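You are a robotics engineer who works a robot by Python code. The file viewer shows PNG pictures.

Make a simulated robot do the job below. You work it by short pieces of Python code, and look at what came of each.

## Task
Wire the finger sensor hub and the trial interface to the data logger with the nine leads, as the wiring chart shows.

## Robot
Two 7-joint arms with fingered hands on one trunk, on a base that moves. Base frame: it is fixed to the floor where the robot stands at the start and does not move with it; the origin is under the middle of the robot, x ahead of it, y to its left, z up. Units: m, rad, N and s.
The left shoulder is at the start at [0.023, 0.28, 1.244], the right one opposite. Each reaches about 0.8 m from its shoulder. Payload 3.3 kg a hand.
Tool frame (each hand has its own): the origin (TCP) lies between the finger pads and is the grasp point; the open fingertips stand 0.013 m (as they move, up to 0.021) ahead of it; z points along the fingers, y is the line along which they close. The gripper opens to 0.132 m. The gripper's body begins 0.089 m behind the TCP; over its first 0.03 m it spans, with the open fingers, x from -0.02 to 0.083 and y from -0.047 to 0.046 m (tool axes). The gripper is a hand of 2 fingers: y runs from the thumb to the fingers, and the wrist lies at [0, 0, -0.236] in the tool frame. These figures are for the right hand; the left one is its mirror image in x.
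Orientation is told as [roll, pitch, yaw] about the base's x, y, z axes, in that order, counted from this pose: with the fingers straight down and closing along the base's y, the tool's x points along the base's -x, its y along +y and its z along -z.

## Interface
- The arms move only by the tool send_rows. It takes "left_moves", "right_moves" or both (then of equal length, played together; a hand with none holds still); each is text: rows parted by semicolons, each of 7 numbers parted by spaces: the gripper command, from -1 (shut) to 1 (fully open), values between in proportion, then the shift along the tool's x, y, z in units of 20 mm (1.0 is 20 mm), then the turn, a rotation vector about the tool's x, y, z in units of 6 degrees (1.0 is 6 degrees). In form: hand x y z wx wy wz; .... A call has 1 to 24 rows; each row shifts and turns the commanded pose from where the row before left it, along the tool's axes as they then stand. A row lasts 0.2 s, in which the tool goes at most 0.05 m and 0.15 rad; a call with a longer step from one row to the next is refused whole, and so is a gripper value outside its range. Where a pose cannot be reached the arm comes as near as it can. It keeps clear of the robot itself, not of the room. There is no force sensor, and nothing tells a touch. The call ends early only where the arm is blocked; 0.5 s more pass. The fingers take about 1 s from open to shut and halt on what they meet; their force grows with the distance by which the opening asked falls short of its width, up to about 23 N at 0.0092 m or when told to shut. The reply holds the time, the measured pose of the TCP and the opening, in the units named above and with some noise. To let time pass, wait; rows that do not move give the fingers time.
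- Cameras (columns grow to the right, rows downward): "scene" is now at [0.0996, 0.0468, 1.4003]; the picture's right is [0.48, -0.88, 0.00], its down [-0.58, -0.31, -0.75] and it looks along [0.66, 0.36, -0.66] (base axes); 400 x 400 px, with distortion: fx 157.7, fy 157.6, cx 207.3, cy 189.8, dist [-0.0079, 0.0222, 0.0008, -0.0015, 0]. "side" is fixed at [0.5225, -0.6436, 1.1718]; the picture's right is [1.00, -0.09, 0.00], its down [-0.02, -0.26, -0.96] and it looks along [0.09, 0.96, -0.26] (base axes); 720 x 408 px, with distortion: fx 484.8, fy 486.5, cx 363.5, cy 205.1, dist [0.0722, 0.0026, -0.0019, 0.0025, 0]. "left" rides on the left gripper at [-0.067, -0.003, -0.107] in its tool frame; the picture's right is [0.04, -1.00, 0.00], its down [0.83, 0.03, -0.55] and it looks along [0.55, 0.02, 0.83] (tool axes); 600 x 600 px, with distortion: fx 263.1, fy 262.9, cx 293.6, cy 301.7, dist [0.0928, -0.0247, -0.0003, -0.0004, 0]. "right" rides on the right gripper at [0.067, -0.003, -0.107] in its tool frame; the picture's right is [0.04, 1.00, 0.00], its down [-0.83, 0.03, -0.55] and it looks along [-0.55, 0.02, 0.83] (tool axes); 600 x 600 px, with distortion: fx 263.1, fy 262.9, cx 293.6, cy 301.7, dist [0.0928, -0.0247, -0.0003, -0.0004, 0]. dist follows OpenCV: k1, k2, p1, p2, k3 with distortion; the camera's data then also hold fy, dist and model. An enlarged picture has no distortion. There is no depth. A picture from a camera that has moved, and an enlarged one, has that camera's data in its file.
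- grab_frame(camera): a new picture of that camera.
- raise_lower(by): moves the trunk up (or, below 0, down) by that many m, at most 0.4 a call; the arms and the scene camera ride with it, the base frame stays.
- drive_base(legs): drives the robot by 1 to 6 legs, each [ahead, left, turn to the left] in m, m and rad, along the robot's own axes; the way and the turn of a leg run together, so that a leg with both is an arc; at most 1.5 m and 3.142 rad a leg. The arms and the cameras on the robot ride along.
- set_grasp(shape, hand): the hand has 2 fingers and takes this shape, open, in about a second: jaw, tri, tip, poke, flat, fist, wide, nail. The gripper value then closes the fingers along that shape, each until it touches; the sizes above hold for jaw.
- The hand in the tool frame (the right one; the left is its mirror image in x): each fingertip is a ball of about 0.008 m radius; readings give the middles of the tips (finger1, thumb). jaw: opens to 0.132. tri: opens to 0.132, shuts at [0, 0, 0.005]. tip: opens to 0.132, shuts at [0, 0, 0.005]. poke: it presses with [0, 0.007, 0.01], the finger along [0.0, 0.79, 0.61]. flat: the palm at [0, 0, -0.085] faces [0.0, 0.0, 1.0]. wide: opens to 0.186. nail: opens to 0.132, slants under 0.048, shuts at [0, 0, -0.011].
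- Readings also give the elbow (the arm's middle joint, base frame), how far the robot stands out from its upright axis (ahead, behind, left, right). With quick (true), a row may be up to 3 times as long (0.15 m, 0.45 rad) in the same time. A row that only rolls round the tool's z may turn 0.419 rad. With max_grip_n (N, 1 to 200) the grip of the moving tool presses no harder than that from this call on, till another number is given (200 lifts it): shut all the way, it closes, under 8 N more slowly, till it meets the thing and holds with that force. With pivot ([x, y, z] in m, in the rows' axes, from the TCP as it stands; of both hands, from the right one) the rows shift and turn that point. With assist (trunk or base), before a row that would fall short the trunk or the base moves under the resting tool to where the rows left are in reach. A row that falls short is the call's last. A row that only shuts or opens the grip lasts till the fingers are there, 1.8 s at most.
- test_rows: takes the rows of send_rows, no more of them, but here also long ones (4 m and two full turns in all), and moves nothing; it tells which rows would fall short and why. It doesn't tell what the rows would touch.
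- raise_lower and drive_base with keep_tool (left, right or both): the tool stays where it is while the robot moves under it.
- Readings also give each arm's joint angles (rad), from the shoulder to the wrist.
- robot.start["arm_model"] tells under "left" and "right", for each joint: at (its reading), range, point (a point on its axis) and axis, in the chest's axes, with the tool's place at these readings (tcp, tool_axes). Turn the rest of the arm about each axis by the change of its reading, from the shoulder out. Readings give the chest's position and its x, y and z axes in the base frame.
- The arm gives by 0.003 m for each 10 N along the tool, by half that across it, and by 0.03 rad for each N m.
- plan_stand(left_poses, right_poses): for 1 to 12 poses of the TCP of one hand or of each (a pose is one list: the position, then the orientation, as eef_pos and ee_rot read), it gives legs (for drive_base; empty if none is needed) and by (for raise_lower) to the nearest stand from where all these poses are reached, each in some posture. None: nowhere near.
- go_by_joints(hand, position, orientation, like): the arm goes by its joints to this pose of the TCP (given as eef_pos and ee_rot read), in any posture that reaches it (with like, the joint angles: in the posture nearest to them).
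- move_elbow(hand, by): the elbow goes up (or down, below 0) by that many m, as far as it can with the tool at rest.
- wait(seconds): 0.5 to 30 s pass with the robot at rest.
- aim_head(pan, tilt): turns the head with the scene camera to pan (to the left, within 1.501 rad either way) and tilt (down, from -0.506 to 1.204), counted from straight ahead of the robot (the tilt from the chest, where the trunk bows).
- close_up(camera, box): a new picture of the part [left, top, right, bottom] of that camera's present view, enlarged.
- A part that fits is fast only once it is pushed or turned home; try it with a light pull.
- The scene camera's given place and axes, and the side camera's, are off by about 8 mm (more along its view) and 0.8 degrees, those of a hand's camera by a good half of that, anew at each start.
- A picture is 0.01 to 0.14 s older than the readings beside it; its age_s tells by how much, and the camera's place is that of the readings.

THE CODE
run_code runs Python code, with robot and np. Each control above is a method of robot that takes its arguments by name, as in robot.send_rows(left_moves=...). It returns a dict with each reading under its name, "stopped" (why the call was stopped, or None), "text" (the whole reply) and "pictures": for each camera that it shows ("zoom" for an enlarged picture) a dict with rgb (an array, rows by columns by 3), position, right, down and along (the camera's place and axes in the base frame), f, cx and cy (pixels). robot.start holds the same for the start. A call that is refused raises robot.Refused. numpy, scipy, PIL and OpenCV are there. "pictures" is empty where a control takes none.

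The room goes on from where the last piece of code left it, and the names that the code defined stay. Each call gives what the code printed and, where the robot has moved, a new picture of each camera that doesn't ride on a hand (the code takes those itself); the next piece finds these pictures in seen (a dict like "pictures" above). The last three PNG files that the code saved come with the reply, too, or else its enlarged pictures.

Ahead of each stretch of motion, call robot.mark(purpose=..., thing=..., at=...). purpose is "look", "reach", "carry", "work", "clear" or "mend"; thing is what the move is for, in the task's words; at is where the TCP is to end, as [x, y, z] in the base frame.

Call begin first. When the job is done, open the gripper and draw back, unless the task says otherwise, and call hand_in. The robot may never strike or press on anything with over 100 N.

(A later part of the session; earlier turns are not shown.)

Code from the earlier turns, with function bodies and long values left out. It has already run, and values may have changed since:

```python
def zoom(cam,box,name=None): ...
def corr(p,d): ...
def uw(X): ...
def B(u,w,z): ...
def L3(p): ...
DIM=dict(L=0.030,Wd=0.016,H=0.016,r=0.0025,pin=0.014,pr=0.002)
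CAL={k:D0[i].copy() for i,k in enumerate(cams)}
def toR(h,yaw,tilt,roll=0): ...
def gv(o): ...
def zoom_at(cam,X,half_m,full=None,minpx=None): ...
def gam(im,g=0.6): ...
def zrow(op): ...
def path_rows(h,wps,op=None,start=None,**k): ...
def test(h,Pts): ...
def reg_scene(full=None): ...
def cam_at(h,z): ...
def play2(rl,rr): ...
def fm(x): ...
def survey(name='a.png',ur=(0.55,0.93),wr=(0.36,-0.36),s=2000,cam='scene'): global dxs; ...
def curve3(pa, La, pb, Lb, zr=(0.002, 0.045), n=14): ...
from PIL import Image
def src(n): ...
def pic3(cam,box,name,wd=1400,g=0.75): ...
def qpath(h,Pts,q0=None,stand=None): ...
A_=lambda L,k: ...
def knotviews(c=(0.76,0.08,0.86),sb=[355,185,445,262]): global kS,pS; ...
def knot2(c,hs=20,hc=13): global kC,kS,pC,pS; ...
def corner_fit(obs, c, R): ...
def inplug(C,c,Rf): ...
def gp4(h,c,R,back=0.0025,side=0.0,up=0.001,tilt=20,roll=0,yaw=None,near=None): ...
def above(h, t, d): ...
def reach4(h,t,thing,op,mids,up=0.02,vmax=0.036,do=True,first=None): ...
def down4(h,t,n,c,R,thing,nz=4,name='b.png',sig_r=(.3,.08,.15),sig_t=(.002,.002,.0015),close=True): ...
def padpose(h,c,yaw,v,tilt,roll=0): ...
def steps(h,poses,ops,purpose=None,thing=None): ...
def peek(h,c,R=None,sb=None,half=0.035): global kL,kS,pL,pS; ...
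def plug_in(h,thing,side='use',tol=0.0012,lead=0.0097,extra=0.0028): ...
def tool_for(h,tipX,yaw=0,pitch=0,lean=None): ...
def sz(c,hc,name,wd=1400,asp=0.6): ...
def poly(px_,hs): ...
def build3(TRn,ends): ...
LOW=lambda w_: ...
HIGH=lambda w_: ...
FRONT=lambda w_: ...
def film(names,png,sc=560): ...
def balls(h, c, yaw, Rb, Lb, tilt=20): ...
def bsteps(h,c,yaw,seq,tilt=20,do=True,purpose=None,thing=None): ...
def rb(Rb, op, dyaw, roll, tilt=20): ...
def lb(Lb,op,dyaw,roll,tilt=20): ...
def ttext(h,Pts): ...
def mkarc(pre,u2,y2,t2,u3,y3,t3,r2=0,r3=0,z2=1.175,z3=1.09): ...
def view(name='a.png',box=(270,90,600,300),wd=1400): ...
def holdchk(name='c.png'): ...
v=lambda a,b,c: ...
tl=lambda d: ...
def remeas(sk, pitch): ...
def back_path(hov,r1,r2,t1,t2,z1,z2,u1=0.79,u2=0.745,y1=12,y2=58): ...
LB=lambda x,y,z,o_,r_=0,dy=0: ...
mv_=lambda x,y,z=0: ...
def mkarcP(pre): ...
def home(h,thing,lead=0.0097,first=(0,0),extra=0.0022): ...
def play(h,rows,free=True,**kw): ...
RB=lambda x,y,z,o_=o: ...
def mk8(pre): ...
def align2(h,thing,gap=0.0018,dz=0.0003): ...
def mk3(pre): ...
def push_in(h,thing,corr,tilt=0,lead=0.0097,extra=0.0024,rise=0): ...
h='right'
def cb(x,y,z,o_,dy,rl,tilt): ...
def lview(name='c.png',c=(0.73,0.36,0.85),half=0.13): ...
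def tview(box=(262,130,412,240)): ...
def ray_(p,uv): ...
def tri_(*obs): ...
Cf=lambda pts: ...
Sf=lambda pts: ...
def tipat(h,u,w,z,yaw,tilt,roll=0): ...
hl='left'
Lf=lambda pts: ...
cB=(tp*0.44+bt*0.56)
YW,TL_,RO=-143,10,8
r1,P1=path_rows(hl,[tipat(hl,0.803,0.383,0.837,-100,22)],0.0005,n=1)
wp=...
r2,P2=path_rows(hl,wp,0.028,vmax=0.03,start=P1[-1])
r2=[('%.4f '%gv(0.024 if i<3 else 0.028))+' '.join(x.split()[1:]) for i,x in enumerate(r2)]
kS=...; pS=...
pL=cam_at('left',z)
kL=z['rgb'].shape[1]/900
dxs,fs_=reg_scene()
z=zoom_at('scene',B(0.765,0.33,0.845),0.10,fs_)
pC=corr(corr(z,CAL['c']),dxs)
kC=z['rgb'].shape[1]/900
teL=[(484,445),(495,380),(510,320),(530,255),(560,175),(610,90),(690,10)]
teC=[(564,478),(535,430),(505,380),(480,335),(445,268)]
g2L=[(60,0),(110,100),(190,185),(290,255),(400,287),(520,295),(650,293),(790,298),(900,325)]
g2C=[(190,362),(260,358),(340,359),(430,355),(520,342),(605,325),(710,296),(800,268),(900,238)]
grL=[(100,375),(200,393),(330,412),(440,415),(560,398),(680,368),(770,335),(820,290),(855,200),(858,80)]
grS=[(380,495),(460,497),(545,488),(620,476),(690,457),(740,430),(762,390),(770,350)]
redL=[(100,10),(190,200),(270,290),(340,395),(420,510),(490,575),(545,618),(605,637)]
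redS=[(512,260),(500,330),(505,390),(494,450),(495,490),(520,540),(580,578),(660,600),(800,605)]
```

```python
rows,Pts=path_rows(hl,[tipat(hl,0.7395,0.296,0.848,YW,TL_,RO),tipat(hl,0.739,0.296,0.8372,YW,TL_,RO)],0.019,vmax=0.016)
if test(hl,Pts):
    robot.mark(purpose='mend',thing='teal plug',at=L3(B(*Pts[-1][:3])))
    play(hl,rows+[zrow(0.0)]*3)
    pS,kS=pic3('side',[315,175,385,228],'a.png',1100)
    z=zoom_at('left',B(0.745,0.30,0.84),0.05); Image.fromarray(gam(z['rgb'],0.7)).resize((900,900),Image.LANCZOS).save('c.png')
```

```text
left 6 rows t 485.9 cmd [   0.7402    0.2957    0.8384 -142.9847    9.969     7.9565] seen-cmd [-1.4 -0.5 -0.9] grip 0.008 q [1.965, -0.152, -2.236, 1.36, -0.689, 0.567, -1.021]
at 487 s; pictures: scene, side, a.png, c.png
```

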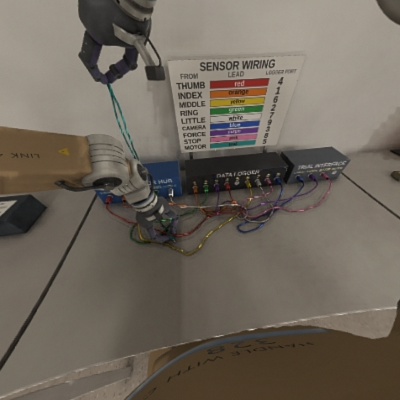

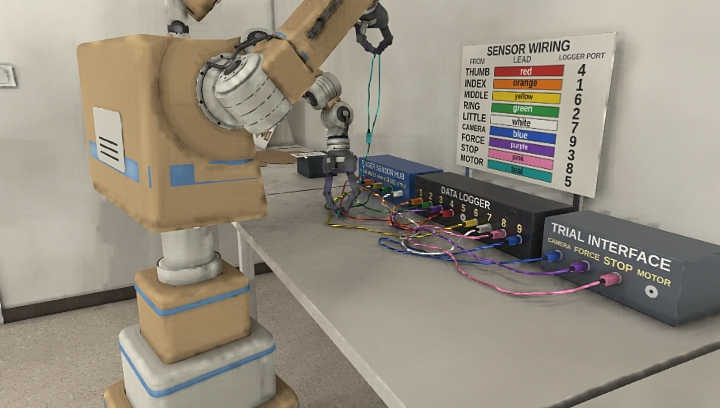

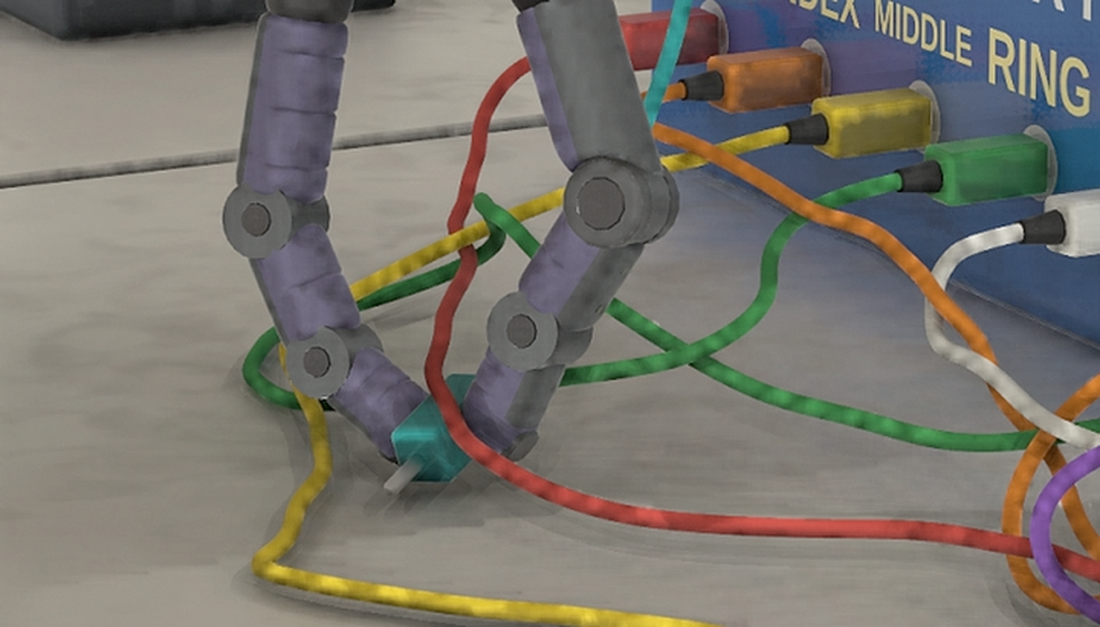

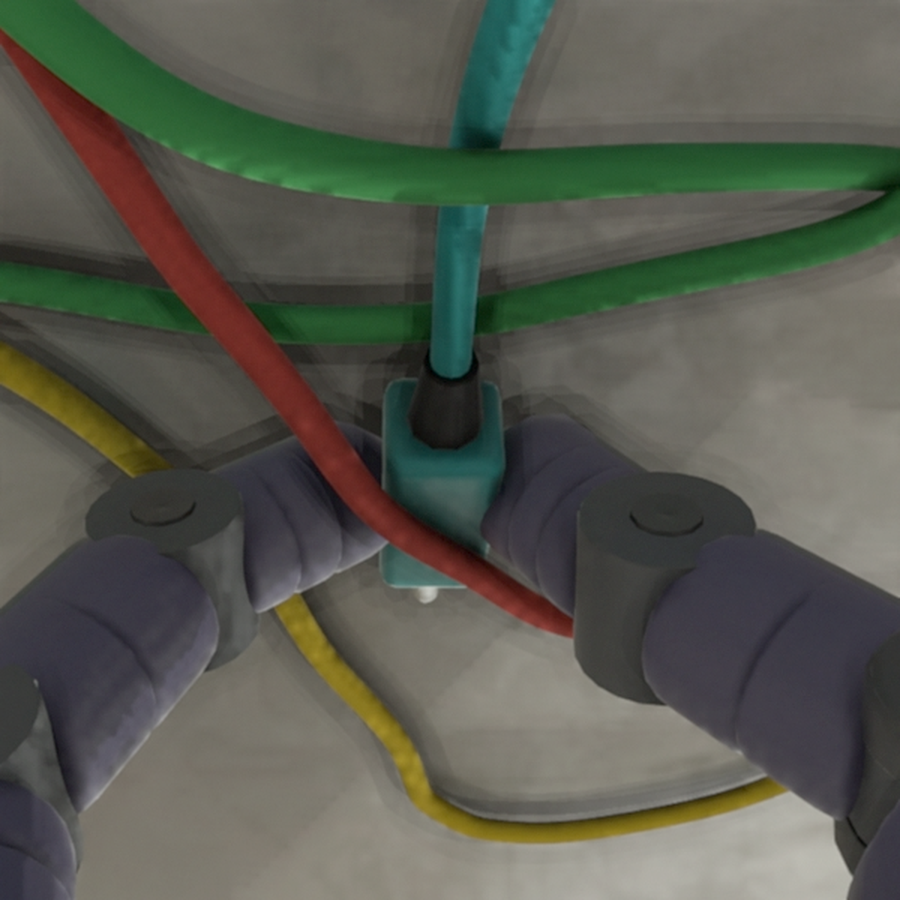

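```python
rl,Pl=path_rows(hl,[tipat(hl,0.740,0.304,0.853,YW,TL_,RO),tipat(hl,0.757,0.332,0.857,-150,9,7),tipat(hl,0.772,0.348,0.847,-157,8,5),tipat(hl,0.777,0.351,0.8365,-160,8,4)],0.0,n=8)
rr,Pr=path_rows('right',[(0.895,0.37,1.222,38,52,7)],0.0,n=8)
if test(hl,Pl) and test('right',Pr):
    robot.mark(purpose='mend',thing='teal plug',at=L3(B(*Pl[-1][:3])))
    play2(rl,rr)
    pS,kS=pic3('side',[315,165,395,225],'a.png',1200)
    z=zoom_at('left',B(0.78,0.345,0.845),0.07); Image.fromarray(gam(z['rgb'],0.7)).resize((900,900),Image.LANCZOS).save('c.png')
    z=zoom_at('scene',B(0.775,0.33,0.845),0.10); Image.fromarray(gam(z['rgb'],0.7)).resize((900,900),Image.LANCZOS).save('b.png')
```

```text
left t 490.3 cmd [   0.7785    0.3501    0.8377 -159.9332    8.0086    4.0242] seen-cmd [ 0.  -0.5 -1. ] q [1.915, -0.237, -2.379, 1.014, -0.815, 0.824, -1.56]
right t 490.3 cmd [ 0.895   0.3701  1.2225 38.0005 52.0108  7.0712] seen-cmd [-0.1  0.2  1.5] q [2.334, 0.002, -1.649, 1.033, -1.042, 0.195, 0.756]
at 491 s; pictures: scene, side, a.png, c.png, b.png
```

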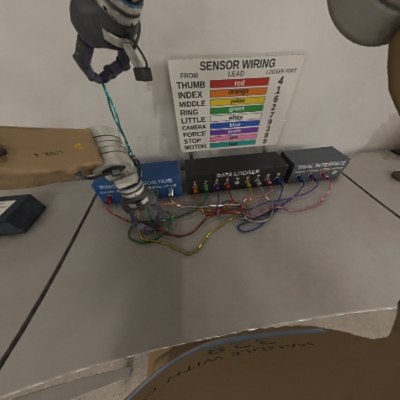

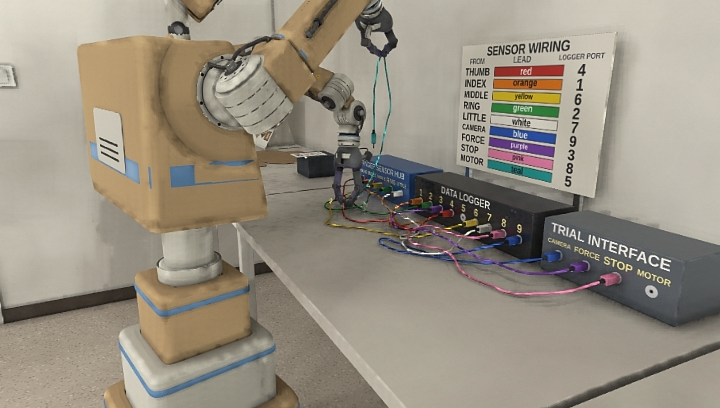

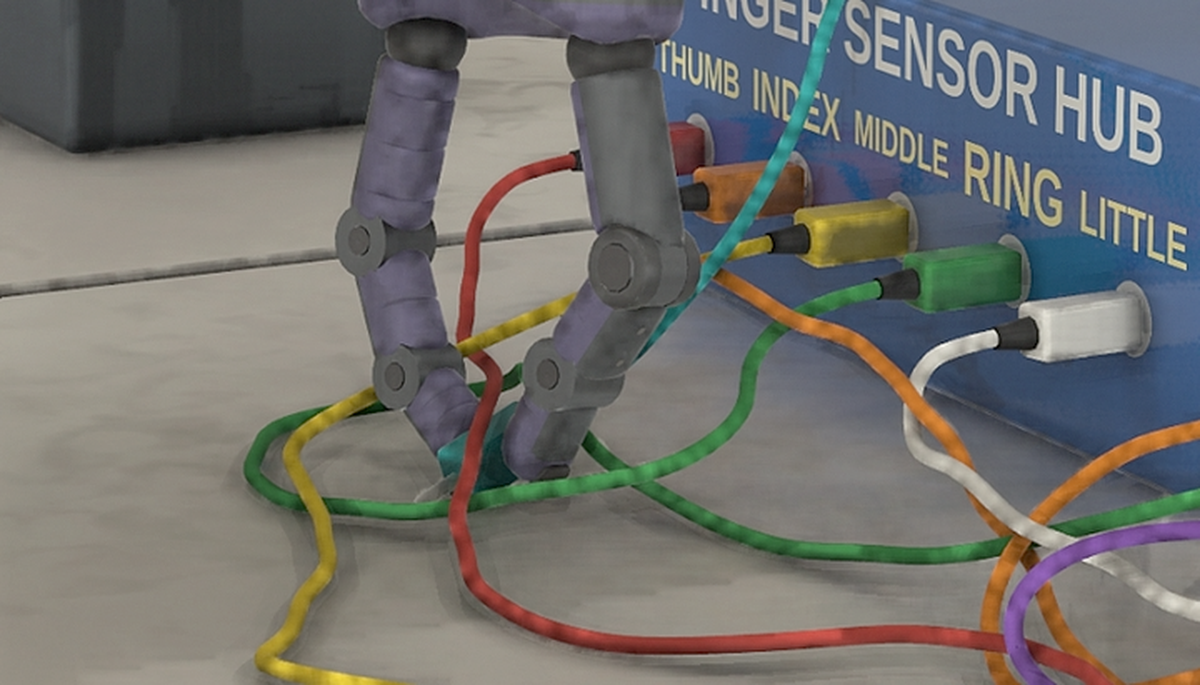

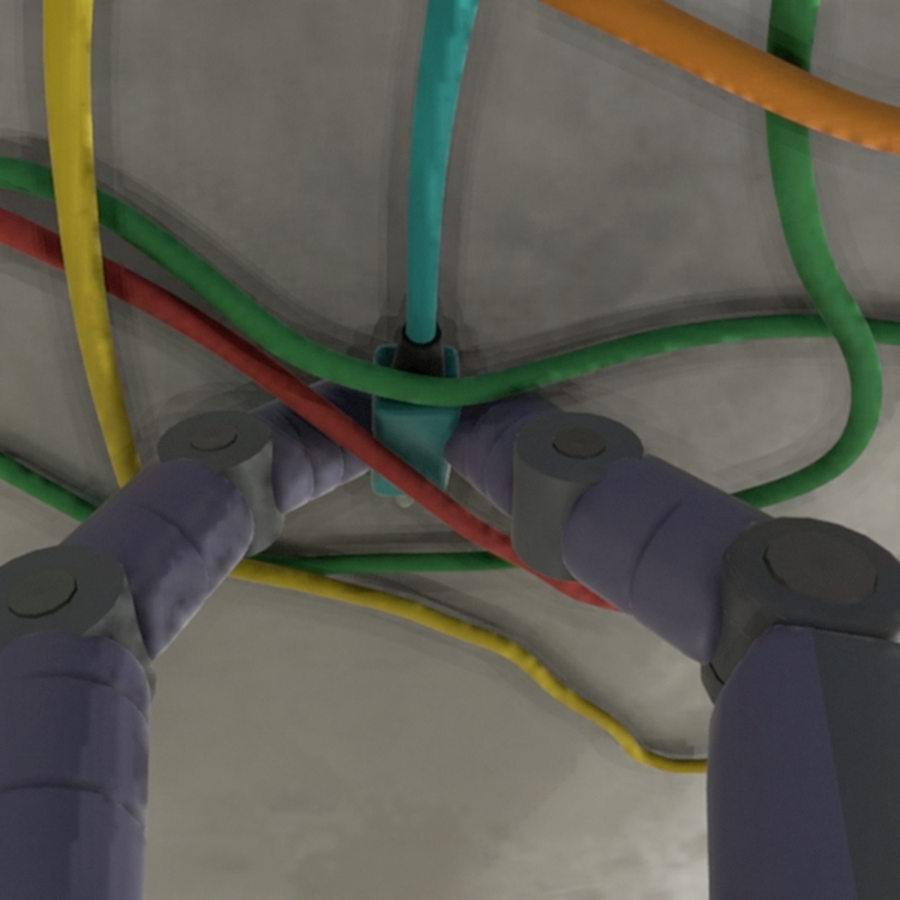

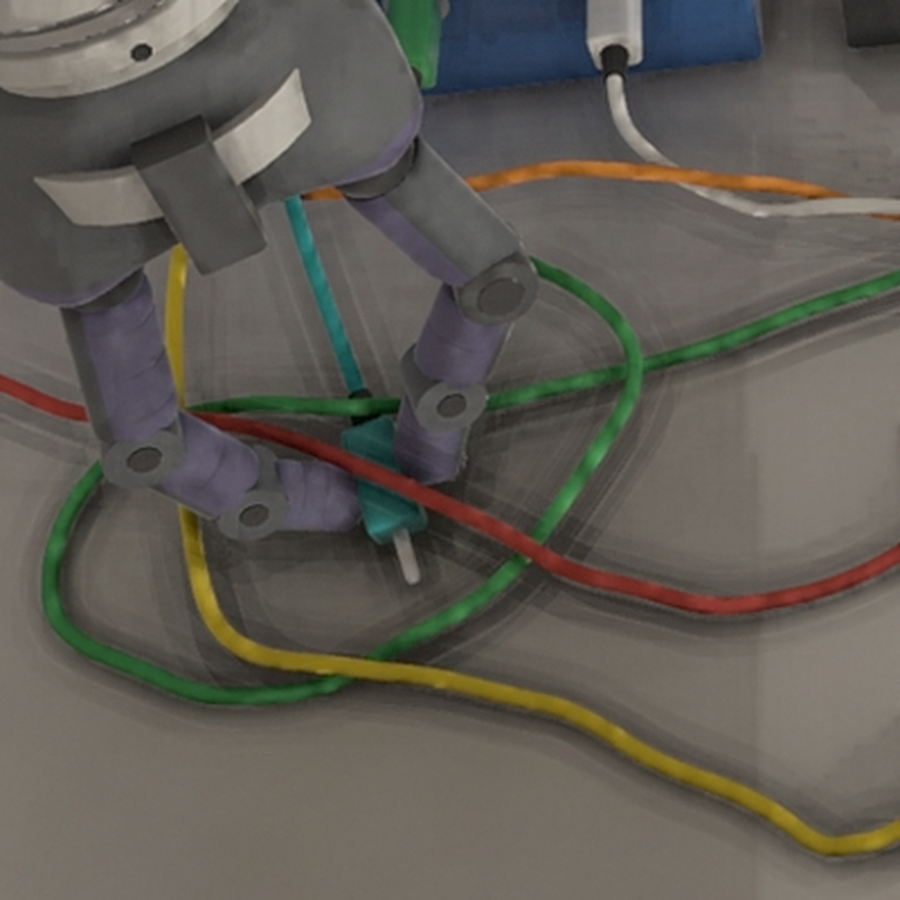

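```python
wp=[tipat(hl,0.777,0.349,0.866,-154,8,5),tipat(hl,0.786,0.335,0.876,-125,9,9),tipat(hl,0.795,0.326,0.866,-97,10,12)]
r2,P2=path_rows(hl,wp,0.018,vmax=0.025); r2=[('%.4f '%gv(0.02))+' '.join(x.split()[1:]) for x in r2]
if test(hl,P2):
    robot.mark(purpose='mend',thing='green lead lying over the teal lead',at=L3(B(0.796,0.326,0.838)))
    play(hl,[zrow(0.02)]+r2)
    pS,kS=pic3('side',[315,165,395,225],'a.png',1200)
    z=zoom_at('left',B(0.79,0.335,0.845),0.07); pL=cam_at('left',z); kL=z['rgb'].shape[1]/900; Image.fromarray(gam(z['rgb'],0.7)).resize((900,900),Image.LANCZOS).save('c.png')
    z=zoom_at('scene',B(0.775,0.33,0.845),0.10); Image.fromarray(gam(z['rgb'],0.7)).resize((900,900),Image.LANCZOS).save('b.png')
```

```text
left 11 rows t 494.3 cmd [  0.7959   0.3272   0.8678 -96.9727   9.9955  12.0244] seen-cmd [-0.6  0.5  0.6] grip 0.0219 q [1.85, 0.021, -1.885, 1.36, -1.052, 0.195, -0.48]
at 494 s; pictures: scene, side, a.png, c.png, b.png
```

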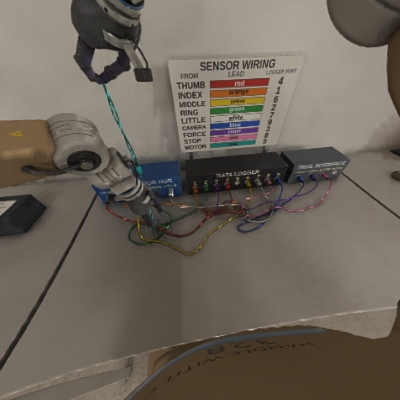

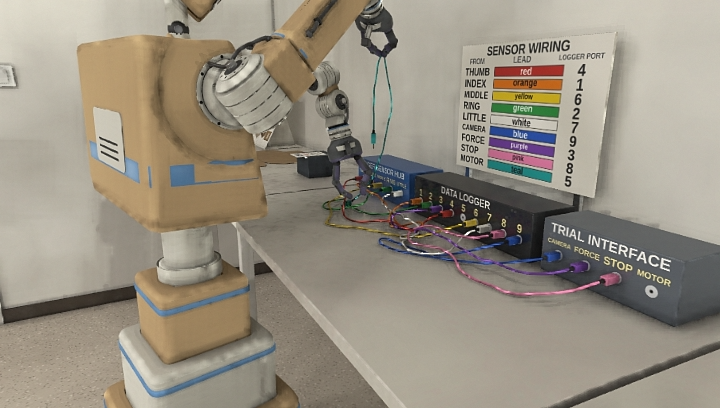

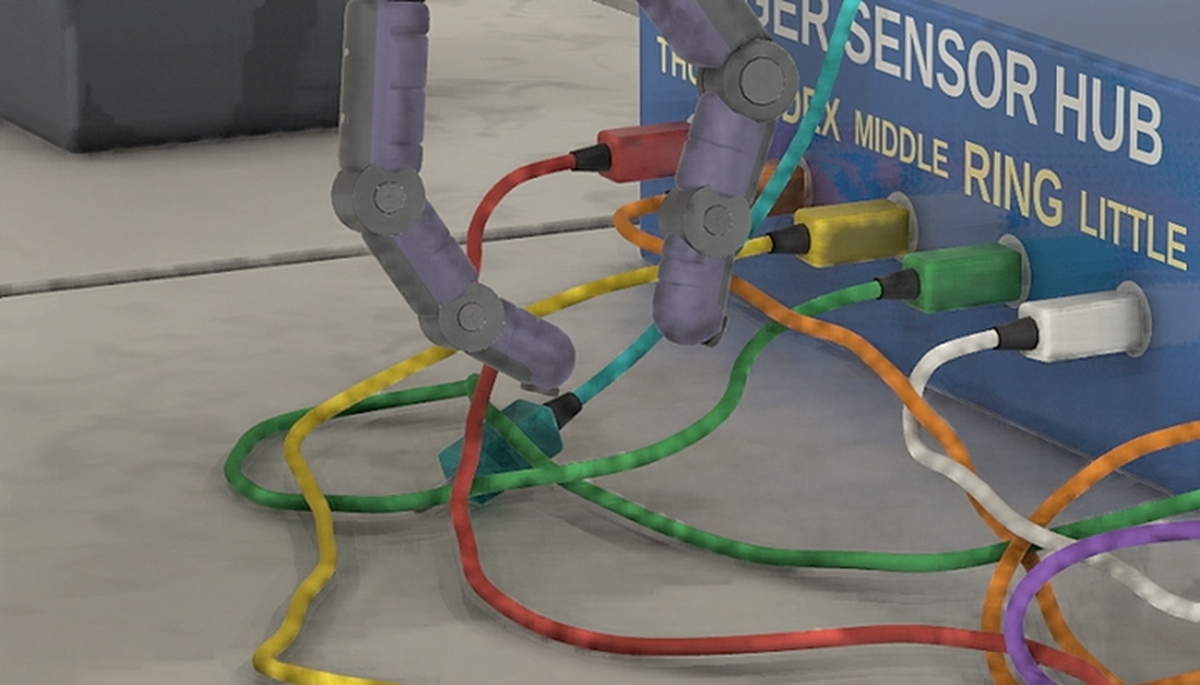

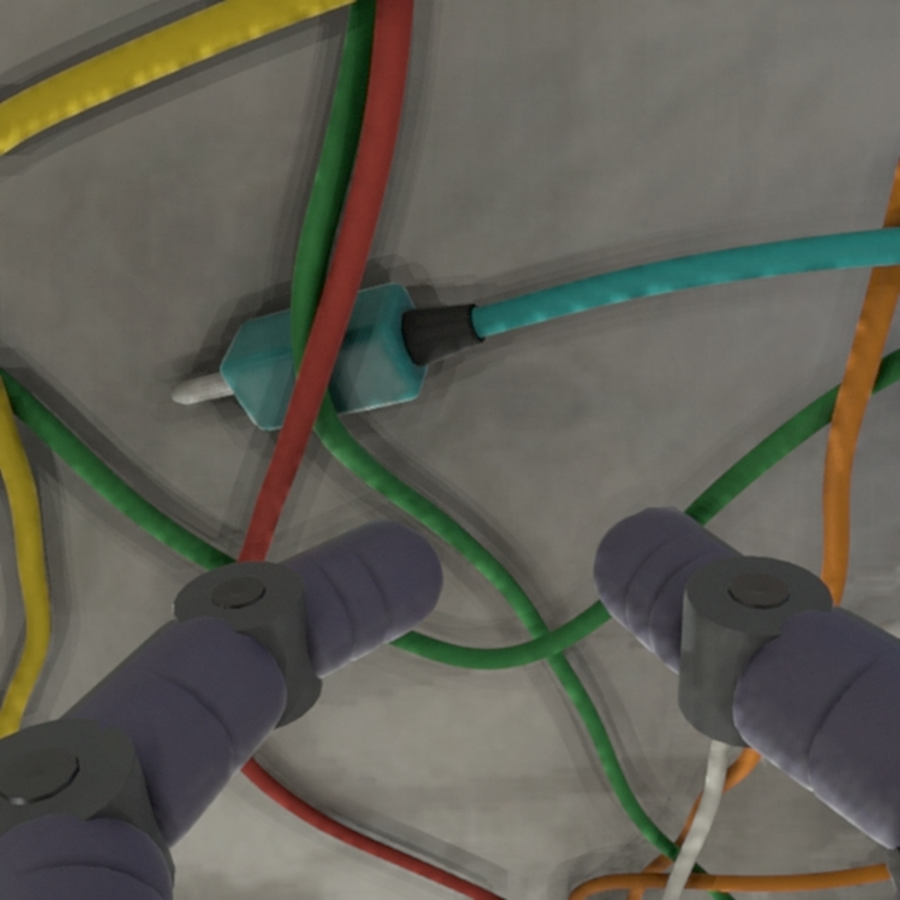

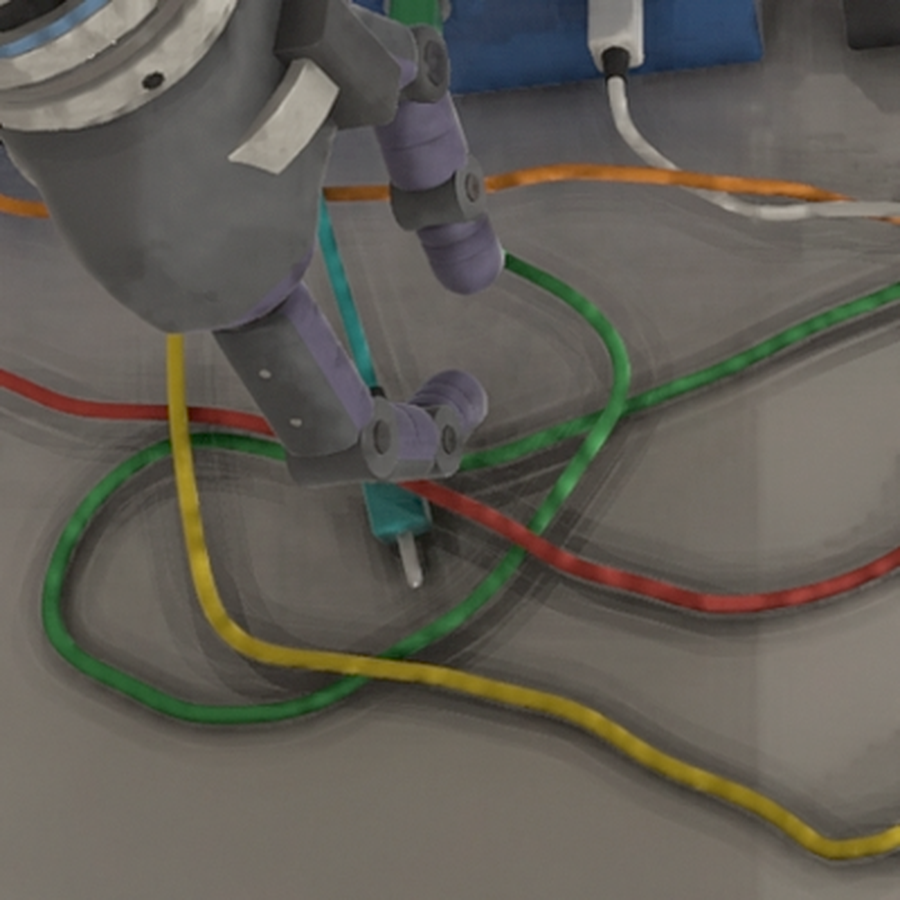

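```python
rl,Pl=path_rows(hl,[(0.745,0.335,0.915,-85,14,6),(0.69,0.42,0.97,-55,18,0),(0.68,0.53,0.99,-20,20,0)],0.02,vmax=0.036,wmax=0.13)
rr,Pr=path_rows('right',[(0.862,0.366,1.262,40,55,7),(0.828,0.36,1.302,44,60,6),(0.812,0.358,1.35,48,66,5),(0.80,0.355,1.385,52,69,4)],0.0,vmax=0.018)
print(len(rl),len(rr))
if test(hl,Pl) and test('right',Pr):
    robot.mark(purpose='carry',thing='teal lead',at=L3(B(*Pr[-1][:3])))
    play2(rl,[zrow(0.0)]*3+rr)
    view('a.png',(285,110,425,235)); lview('c.png',(0.78,0.35,0.88),0.12)
    z=zoom(h,[254,260,354,360]); Image.fromarray(gam(z['rgb'],0.7)).save('b.png')
```

```text
12 12
left t 498.5 cmd [  0.6799   0.5301   0.9899 -20.0475  20.0059  -0.0337] seen-cmd [-0.2  0.4 -0.4] q [2.288, 0.82, -1.845, 2.203, -1.239, 0.239, 0.871]
right t 498.5 cmd [ 0.7996  0.3554  1.3852 52.0676 69.0004  3.8764] seen-cmd [-1.4  1.4  0.6] q [2.536, 0.204, -1.422, 1.272, -1.019, 0.171, 0.749]
at 501 s; pictures: scene, side, a.png, c.png, b.png
```

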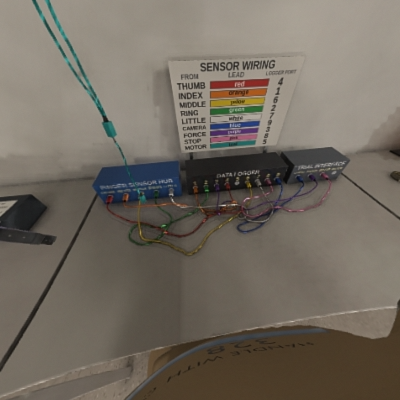

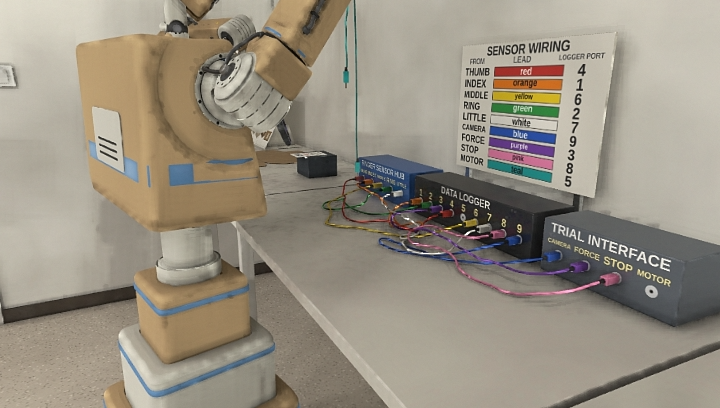

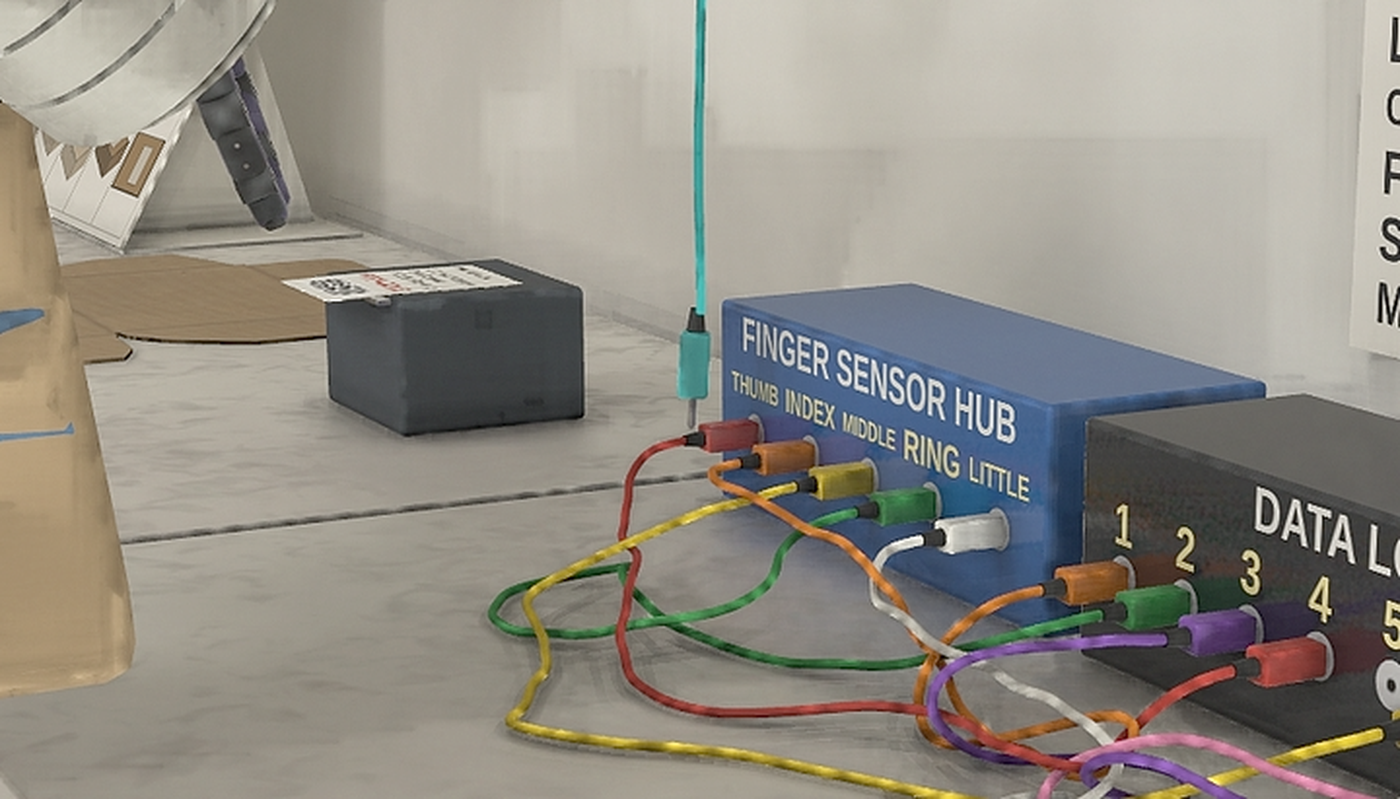

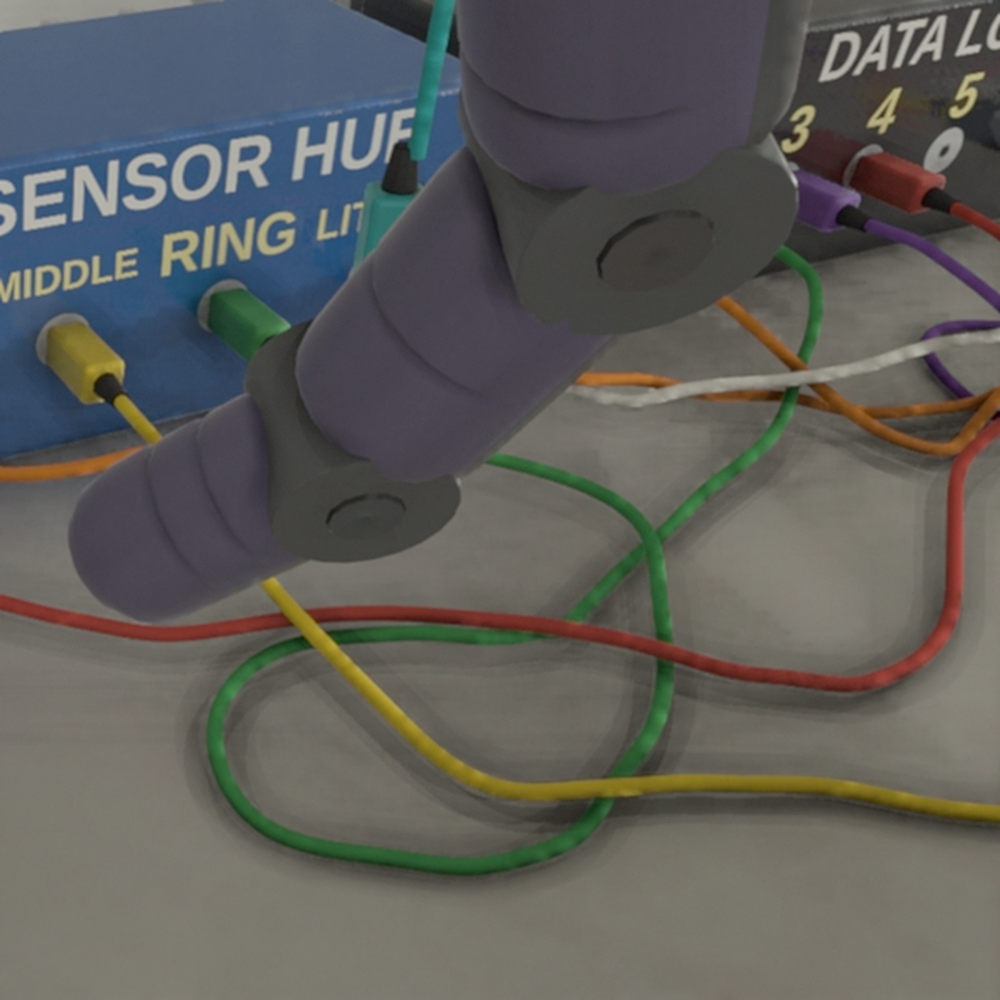

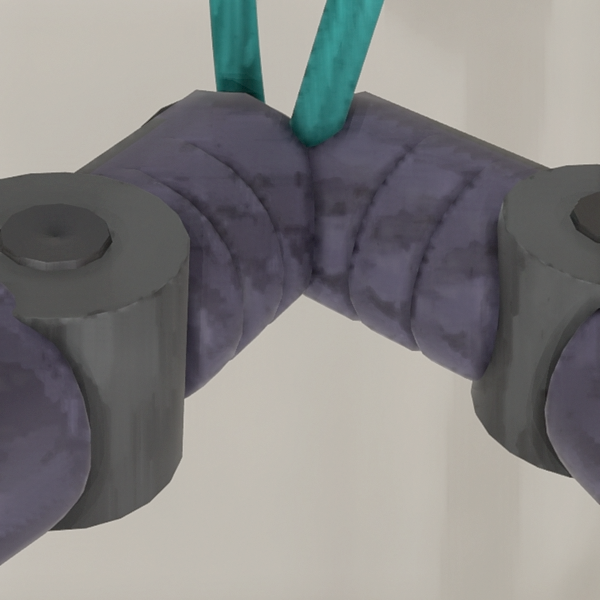

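```python
survey('a.png',ur=(0.50,0.93),wr=(0.45,-0.30),s=1700)
pS,kS=pic3('side',[300,0,420,190],'b.png',600)
z=zoom_at('scene',B(0.79,0.35,1.2),0.2); pC=corr(corr(z,CAL['c']),dxs); kC=z['rgb'].shape[1]/800; Image.fromarray(gam(z['rgb'],0.8)).resize((800,int(800*z['rgb'].shape[0]/z['rgb'].shape[1])),Image.LANCZOS).save('c.png')
```

```text
scene reg 3 [-0.1  0.6 -0.3 -1.3  0.6 -0.2]
at 512 s; pictures: a.png, b.png, c.png
```

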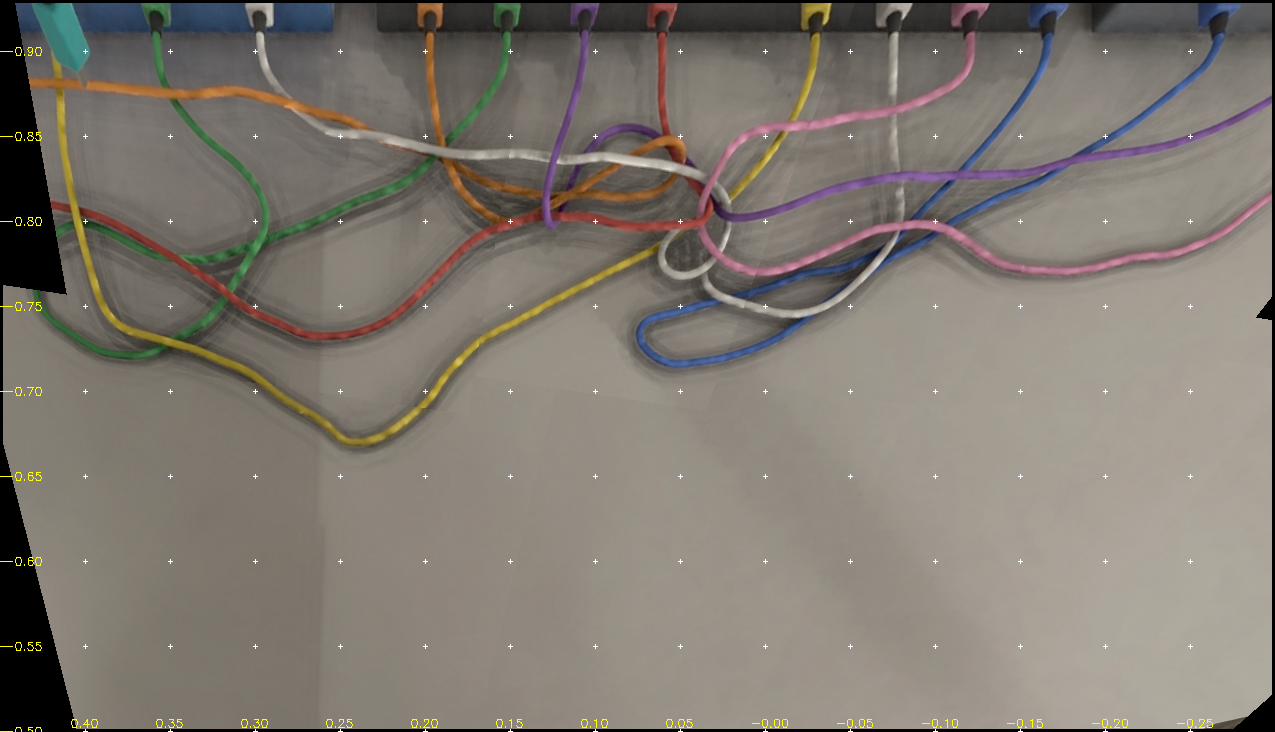

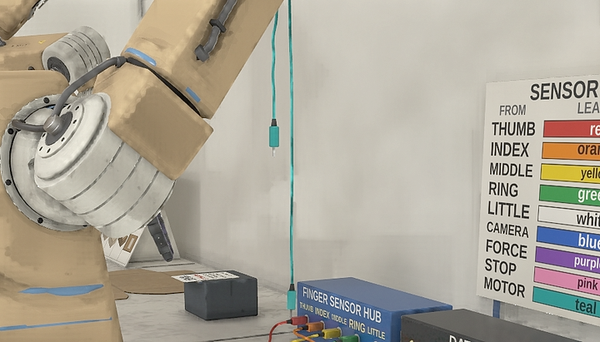

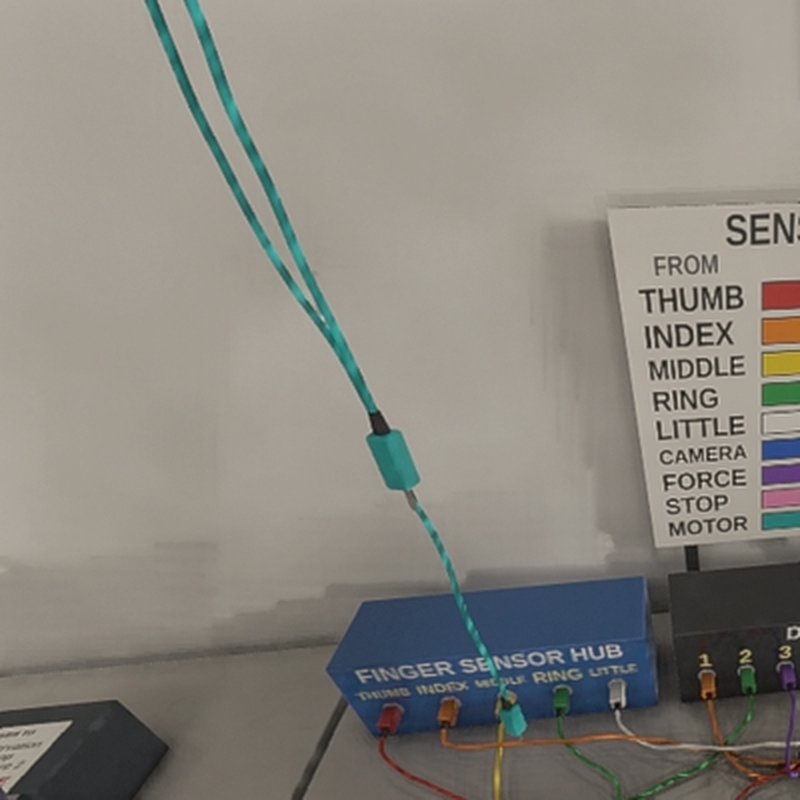

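```python
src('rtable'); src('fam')
lay=[(0.72,0.375,1.385,90,66,0),(0.615,0.395,1.35,120,60,0),(0.595,0.385,1.31,128,56,0),(0.595,0.31,1.235,135,50,0),(0.612,0.235,1.15,140,43,0),(0.642,0.175,1.065,143,36,0),(0.645,0.07,0.955,147,28,0),(0.635,-0.01,0.87,150,22,0),(0.632,-0.025,0.842,150,20,0)]
rows,Pts=path_rows(h,lay,0.0,vmax=0.03); print(len(rows),test(h,Pts)); qe=qpath(h,Pts[::3])
for u,w in [(0.655,0.125),(0.655,0.15),(0.585,0.355),(0.585,0.33)]:
    for yw in (80,95,110):
        r_,P_=path_rows(h,lay[1:2]+lay[5:6]+[(u,w,0.88,yw,22,0),(u,w,0.836,yw,22,0)],0.0,vmax=0.05); t_=ttext(h,P_)
        print(u,w,yw,'OK' if 'every row is in reach' in t_ else t_[:150])
```

```text
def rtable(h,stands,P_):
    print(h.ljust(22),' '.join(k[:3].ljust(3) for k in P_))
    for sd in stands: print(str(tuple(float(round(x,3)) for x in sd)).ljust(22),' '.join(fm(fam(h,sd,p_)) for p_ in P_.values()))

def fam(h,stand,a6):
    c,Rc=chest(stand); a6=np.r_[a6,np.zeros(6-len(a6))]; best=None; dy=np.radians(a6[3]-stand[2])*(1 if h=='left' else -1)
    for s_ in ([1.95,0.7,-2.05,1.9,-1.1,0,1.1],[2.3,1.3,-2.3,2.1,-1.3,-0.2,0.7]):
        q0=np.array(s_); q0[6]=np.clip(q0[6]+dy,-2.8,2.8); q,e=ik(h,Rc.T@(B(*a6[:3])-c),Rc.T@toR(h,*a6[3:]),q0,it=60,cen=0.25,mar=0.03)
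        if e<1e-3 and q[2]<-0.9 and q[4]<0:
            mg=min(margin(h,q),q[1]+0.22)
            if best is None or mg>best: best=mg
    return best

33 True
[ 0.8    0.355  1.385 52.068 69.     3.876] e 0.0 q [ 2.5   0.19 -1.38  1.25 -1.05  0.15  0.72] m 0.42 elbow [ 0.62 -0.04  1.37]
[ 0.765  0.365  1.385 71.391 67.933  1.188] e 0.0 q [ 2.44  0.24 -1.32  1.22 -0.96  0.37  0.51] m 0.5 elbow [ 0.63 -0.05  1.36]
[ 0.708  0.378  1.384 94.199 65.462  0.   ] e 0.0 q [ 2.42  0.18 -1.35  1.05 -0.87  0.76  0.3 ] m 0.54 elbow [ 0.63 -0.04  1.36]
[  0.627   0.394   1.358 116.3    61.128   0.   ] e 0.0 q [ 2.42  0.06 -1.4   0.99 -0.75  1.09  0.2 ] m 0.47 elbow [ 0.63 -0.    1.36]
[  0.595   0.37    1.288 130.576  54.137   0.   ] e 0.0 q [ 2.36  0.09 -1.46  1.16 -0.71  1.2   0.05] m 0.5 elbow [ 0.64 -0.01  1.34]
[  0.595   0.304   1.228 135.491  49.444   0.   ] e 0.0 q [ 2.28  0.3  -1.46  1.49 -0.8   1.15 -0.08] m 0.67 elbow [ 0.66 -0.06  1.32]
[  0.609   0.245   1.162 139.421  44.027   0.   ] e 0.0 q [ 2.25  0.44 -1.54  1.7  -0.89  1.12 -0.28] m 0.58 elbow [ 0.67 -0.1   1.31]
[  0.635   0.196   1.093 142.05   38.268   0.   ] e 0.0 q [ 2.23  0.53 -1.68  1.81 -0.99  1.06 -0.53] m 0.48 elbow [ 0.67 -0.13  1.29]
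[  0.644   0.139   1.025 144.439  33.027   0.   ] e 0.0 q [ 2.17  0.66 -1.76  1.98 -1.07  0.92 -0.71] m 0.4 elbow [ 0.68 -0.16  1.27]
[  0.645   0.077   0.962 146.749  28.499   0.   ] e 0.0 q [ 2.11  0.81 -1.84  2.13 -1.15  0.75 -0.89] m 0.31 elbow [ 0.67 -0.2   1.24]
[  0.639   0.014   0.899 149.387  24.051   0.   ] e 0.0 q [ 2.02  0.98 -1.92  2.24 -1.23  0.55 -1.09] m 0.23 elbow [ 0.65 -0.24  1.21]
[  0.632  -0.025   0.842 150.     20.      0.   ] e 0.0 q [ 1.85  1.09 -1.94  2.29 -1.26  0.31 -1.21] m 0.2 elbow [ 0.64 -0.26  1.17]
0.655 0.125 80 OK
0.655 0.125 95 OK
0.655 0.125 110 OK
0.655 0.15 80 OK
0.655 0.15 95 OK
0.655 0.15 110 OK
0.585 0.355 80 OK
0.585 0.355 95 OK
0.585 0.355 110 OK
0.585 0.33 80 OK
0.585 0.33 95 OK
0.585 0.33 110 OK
at 513 s; pictures: scene, side
```

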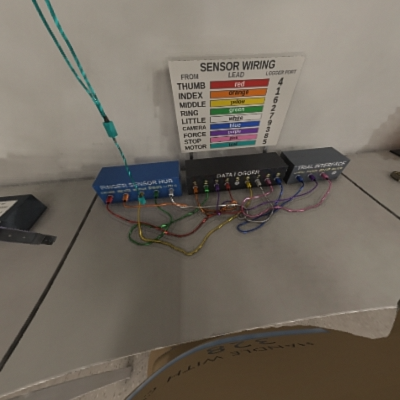

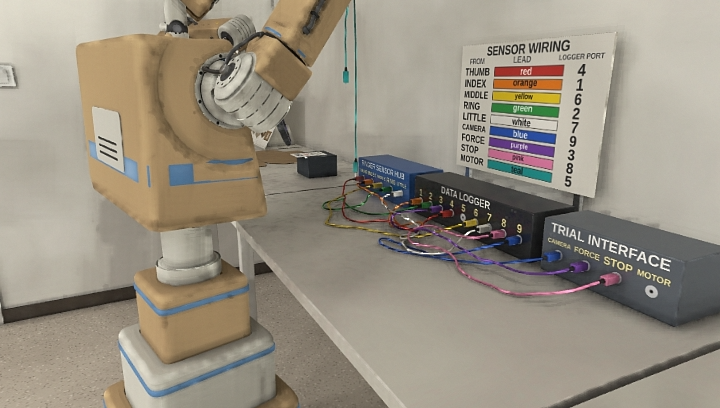

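```python
robot.mark(purpose='carry',thing='teal lead',at=L3(B(0.632,-0.025,0.842)))
rows,Pts=path_rows(h,lay[:5]+[(0.630,0.20,1.10,142,39,0)],0.0,vmax=0.026)
if test(h,Pts):
    play(h,rows)
    view('a.png',(225,110,400,270),1200)
    z=zoom_at('scene',B(0.62,0.26,0.85),0.18); Image.fromarray(gam(z['rgb'],0.8)).resize((900,900),Image.LANCZOS).save('b.png')
```

```text
right 24 rows t 518.6 cmd [  0.6301   0.1996   1.1001 142.0702  39.0125  -0.0386] seen-cmd [ 0.5 -1.5  0.5] grip 0.0001 q [2.316, 0.546, -1.791, 1.845, -0.798, 1.1, -0.422]
at 520 s; pictures: scene, side, a.png, b.png
```

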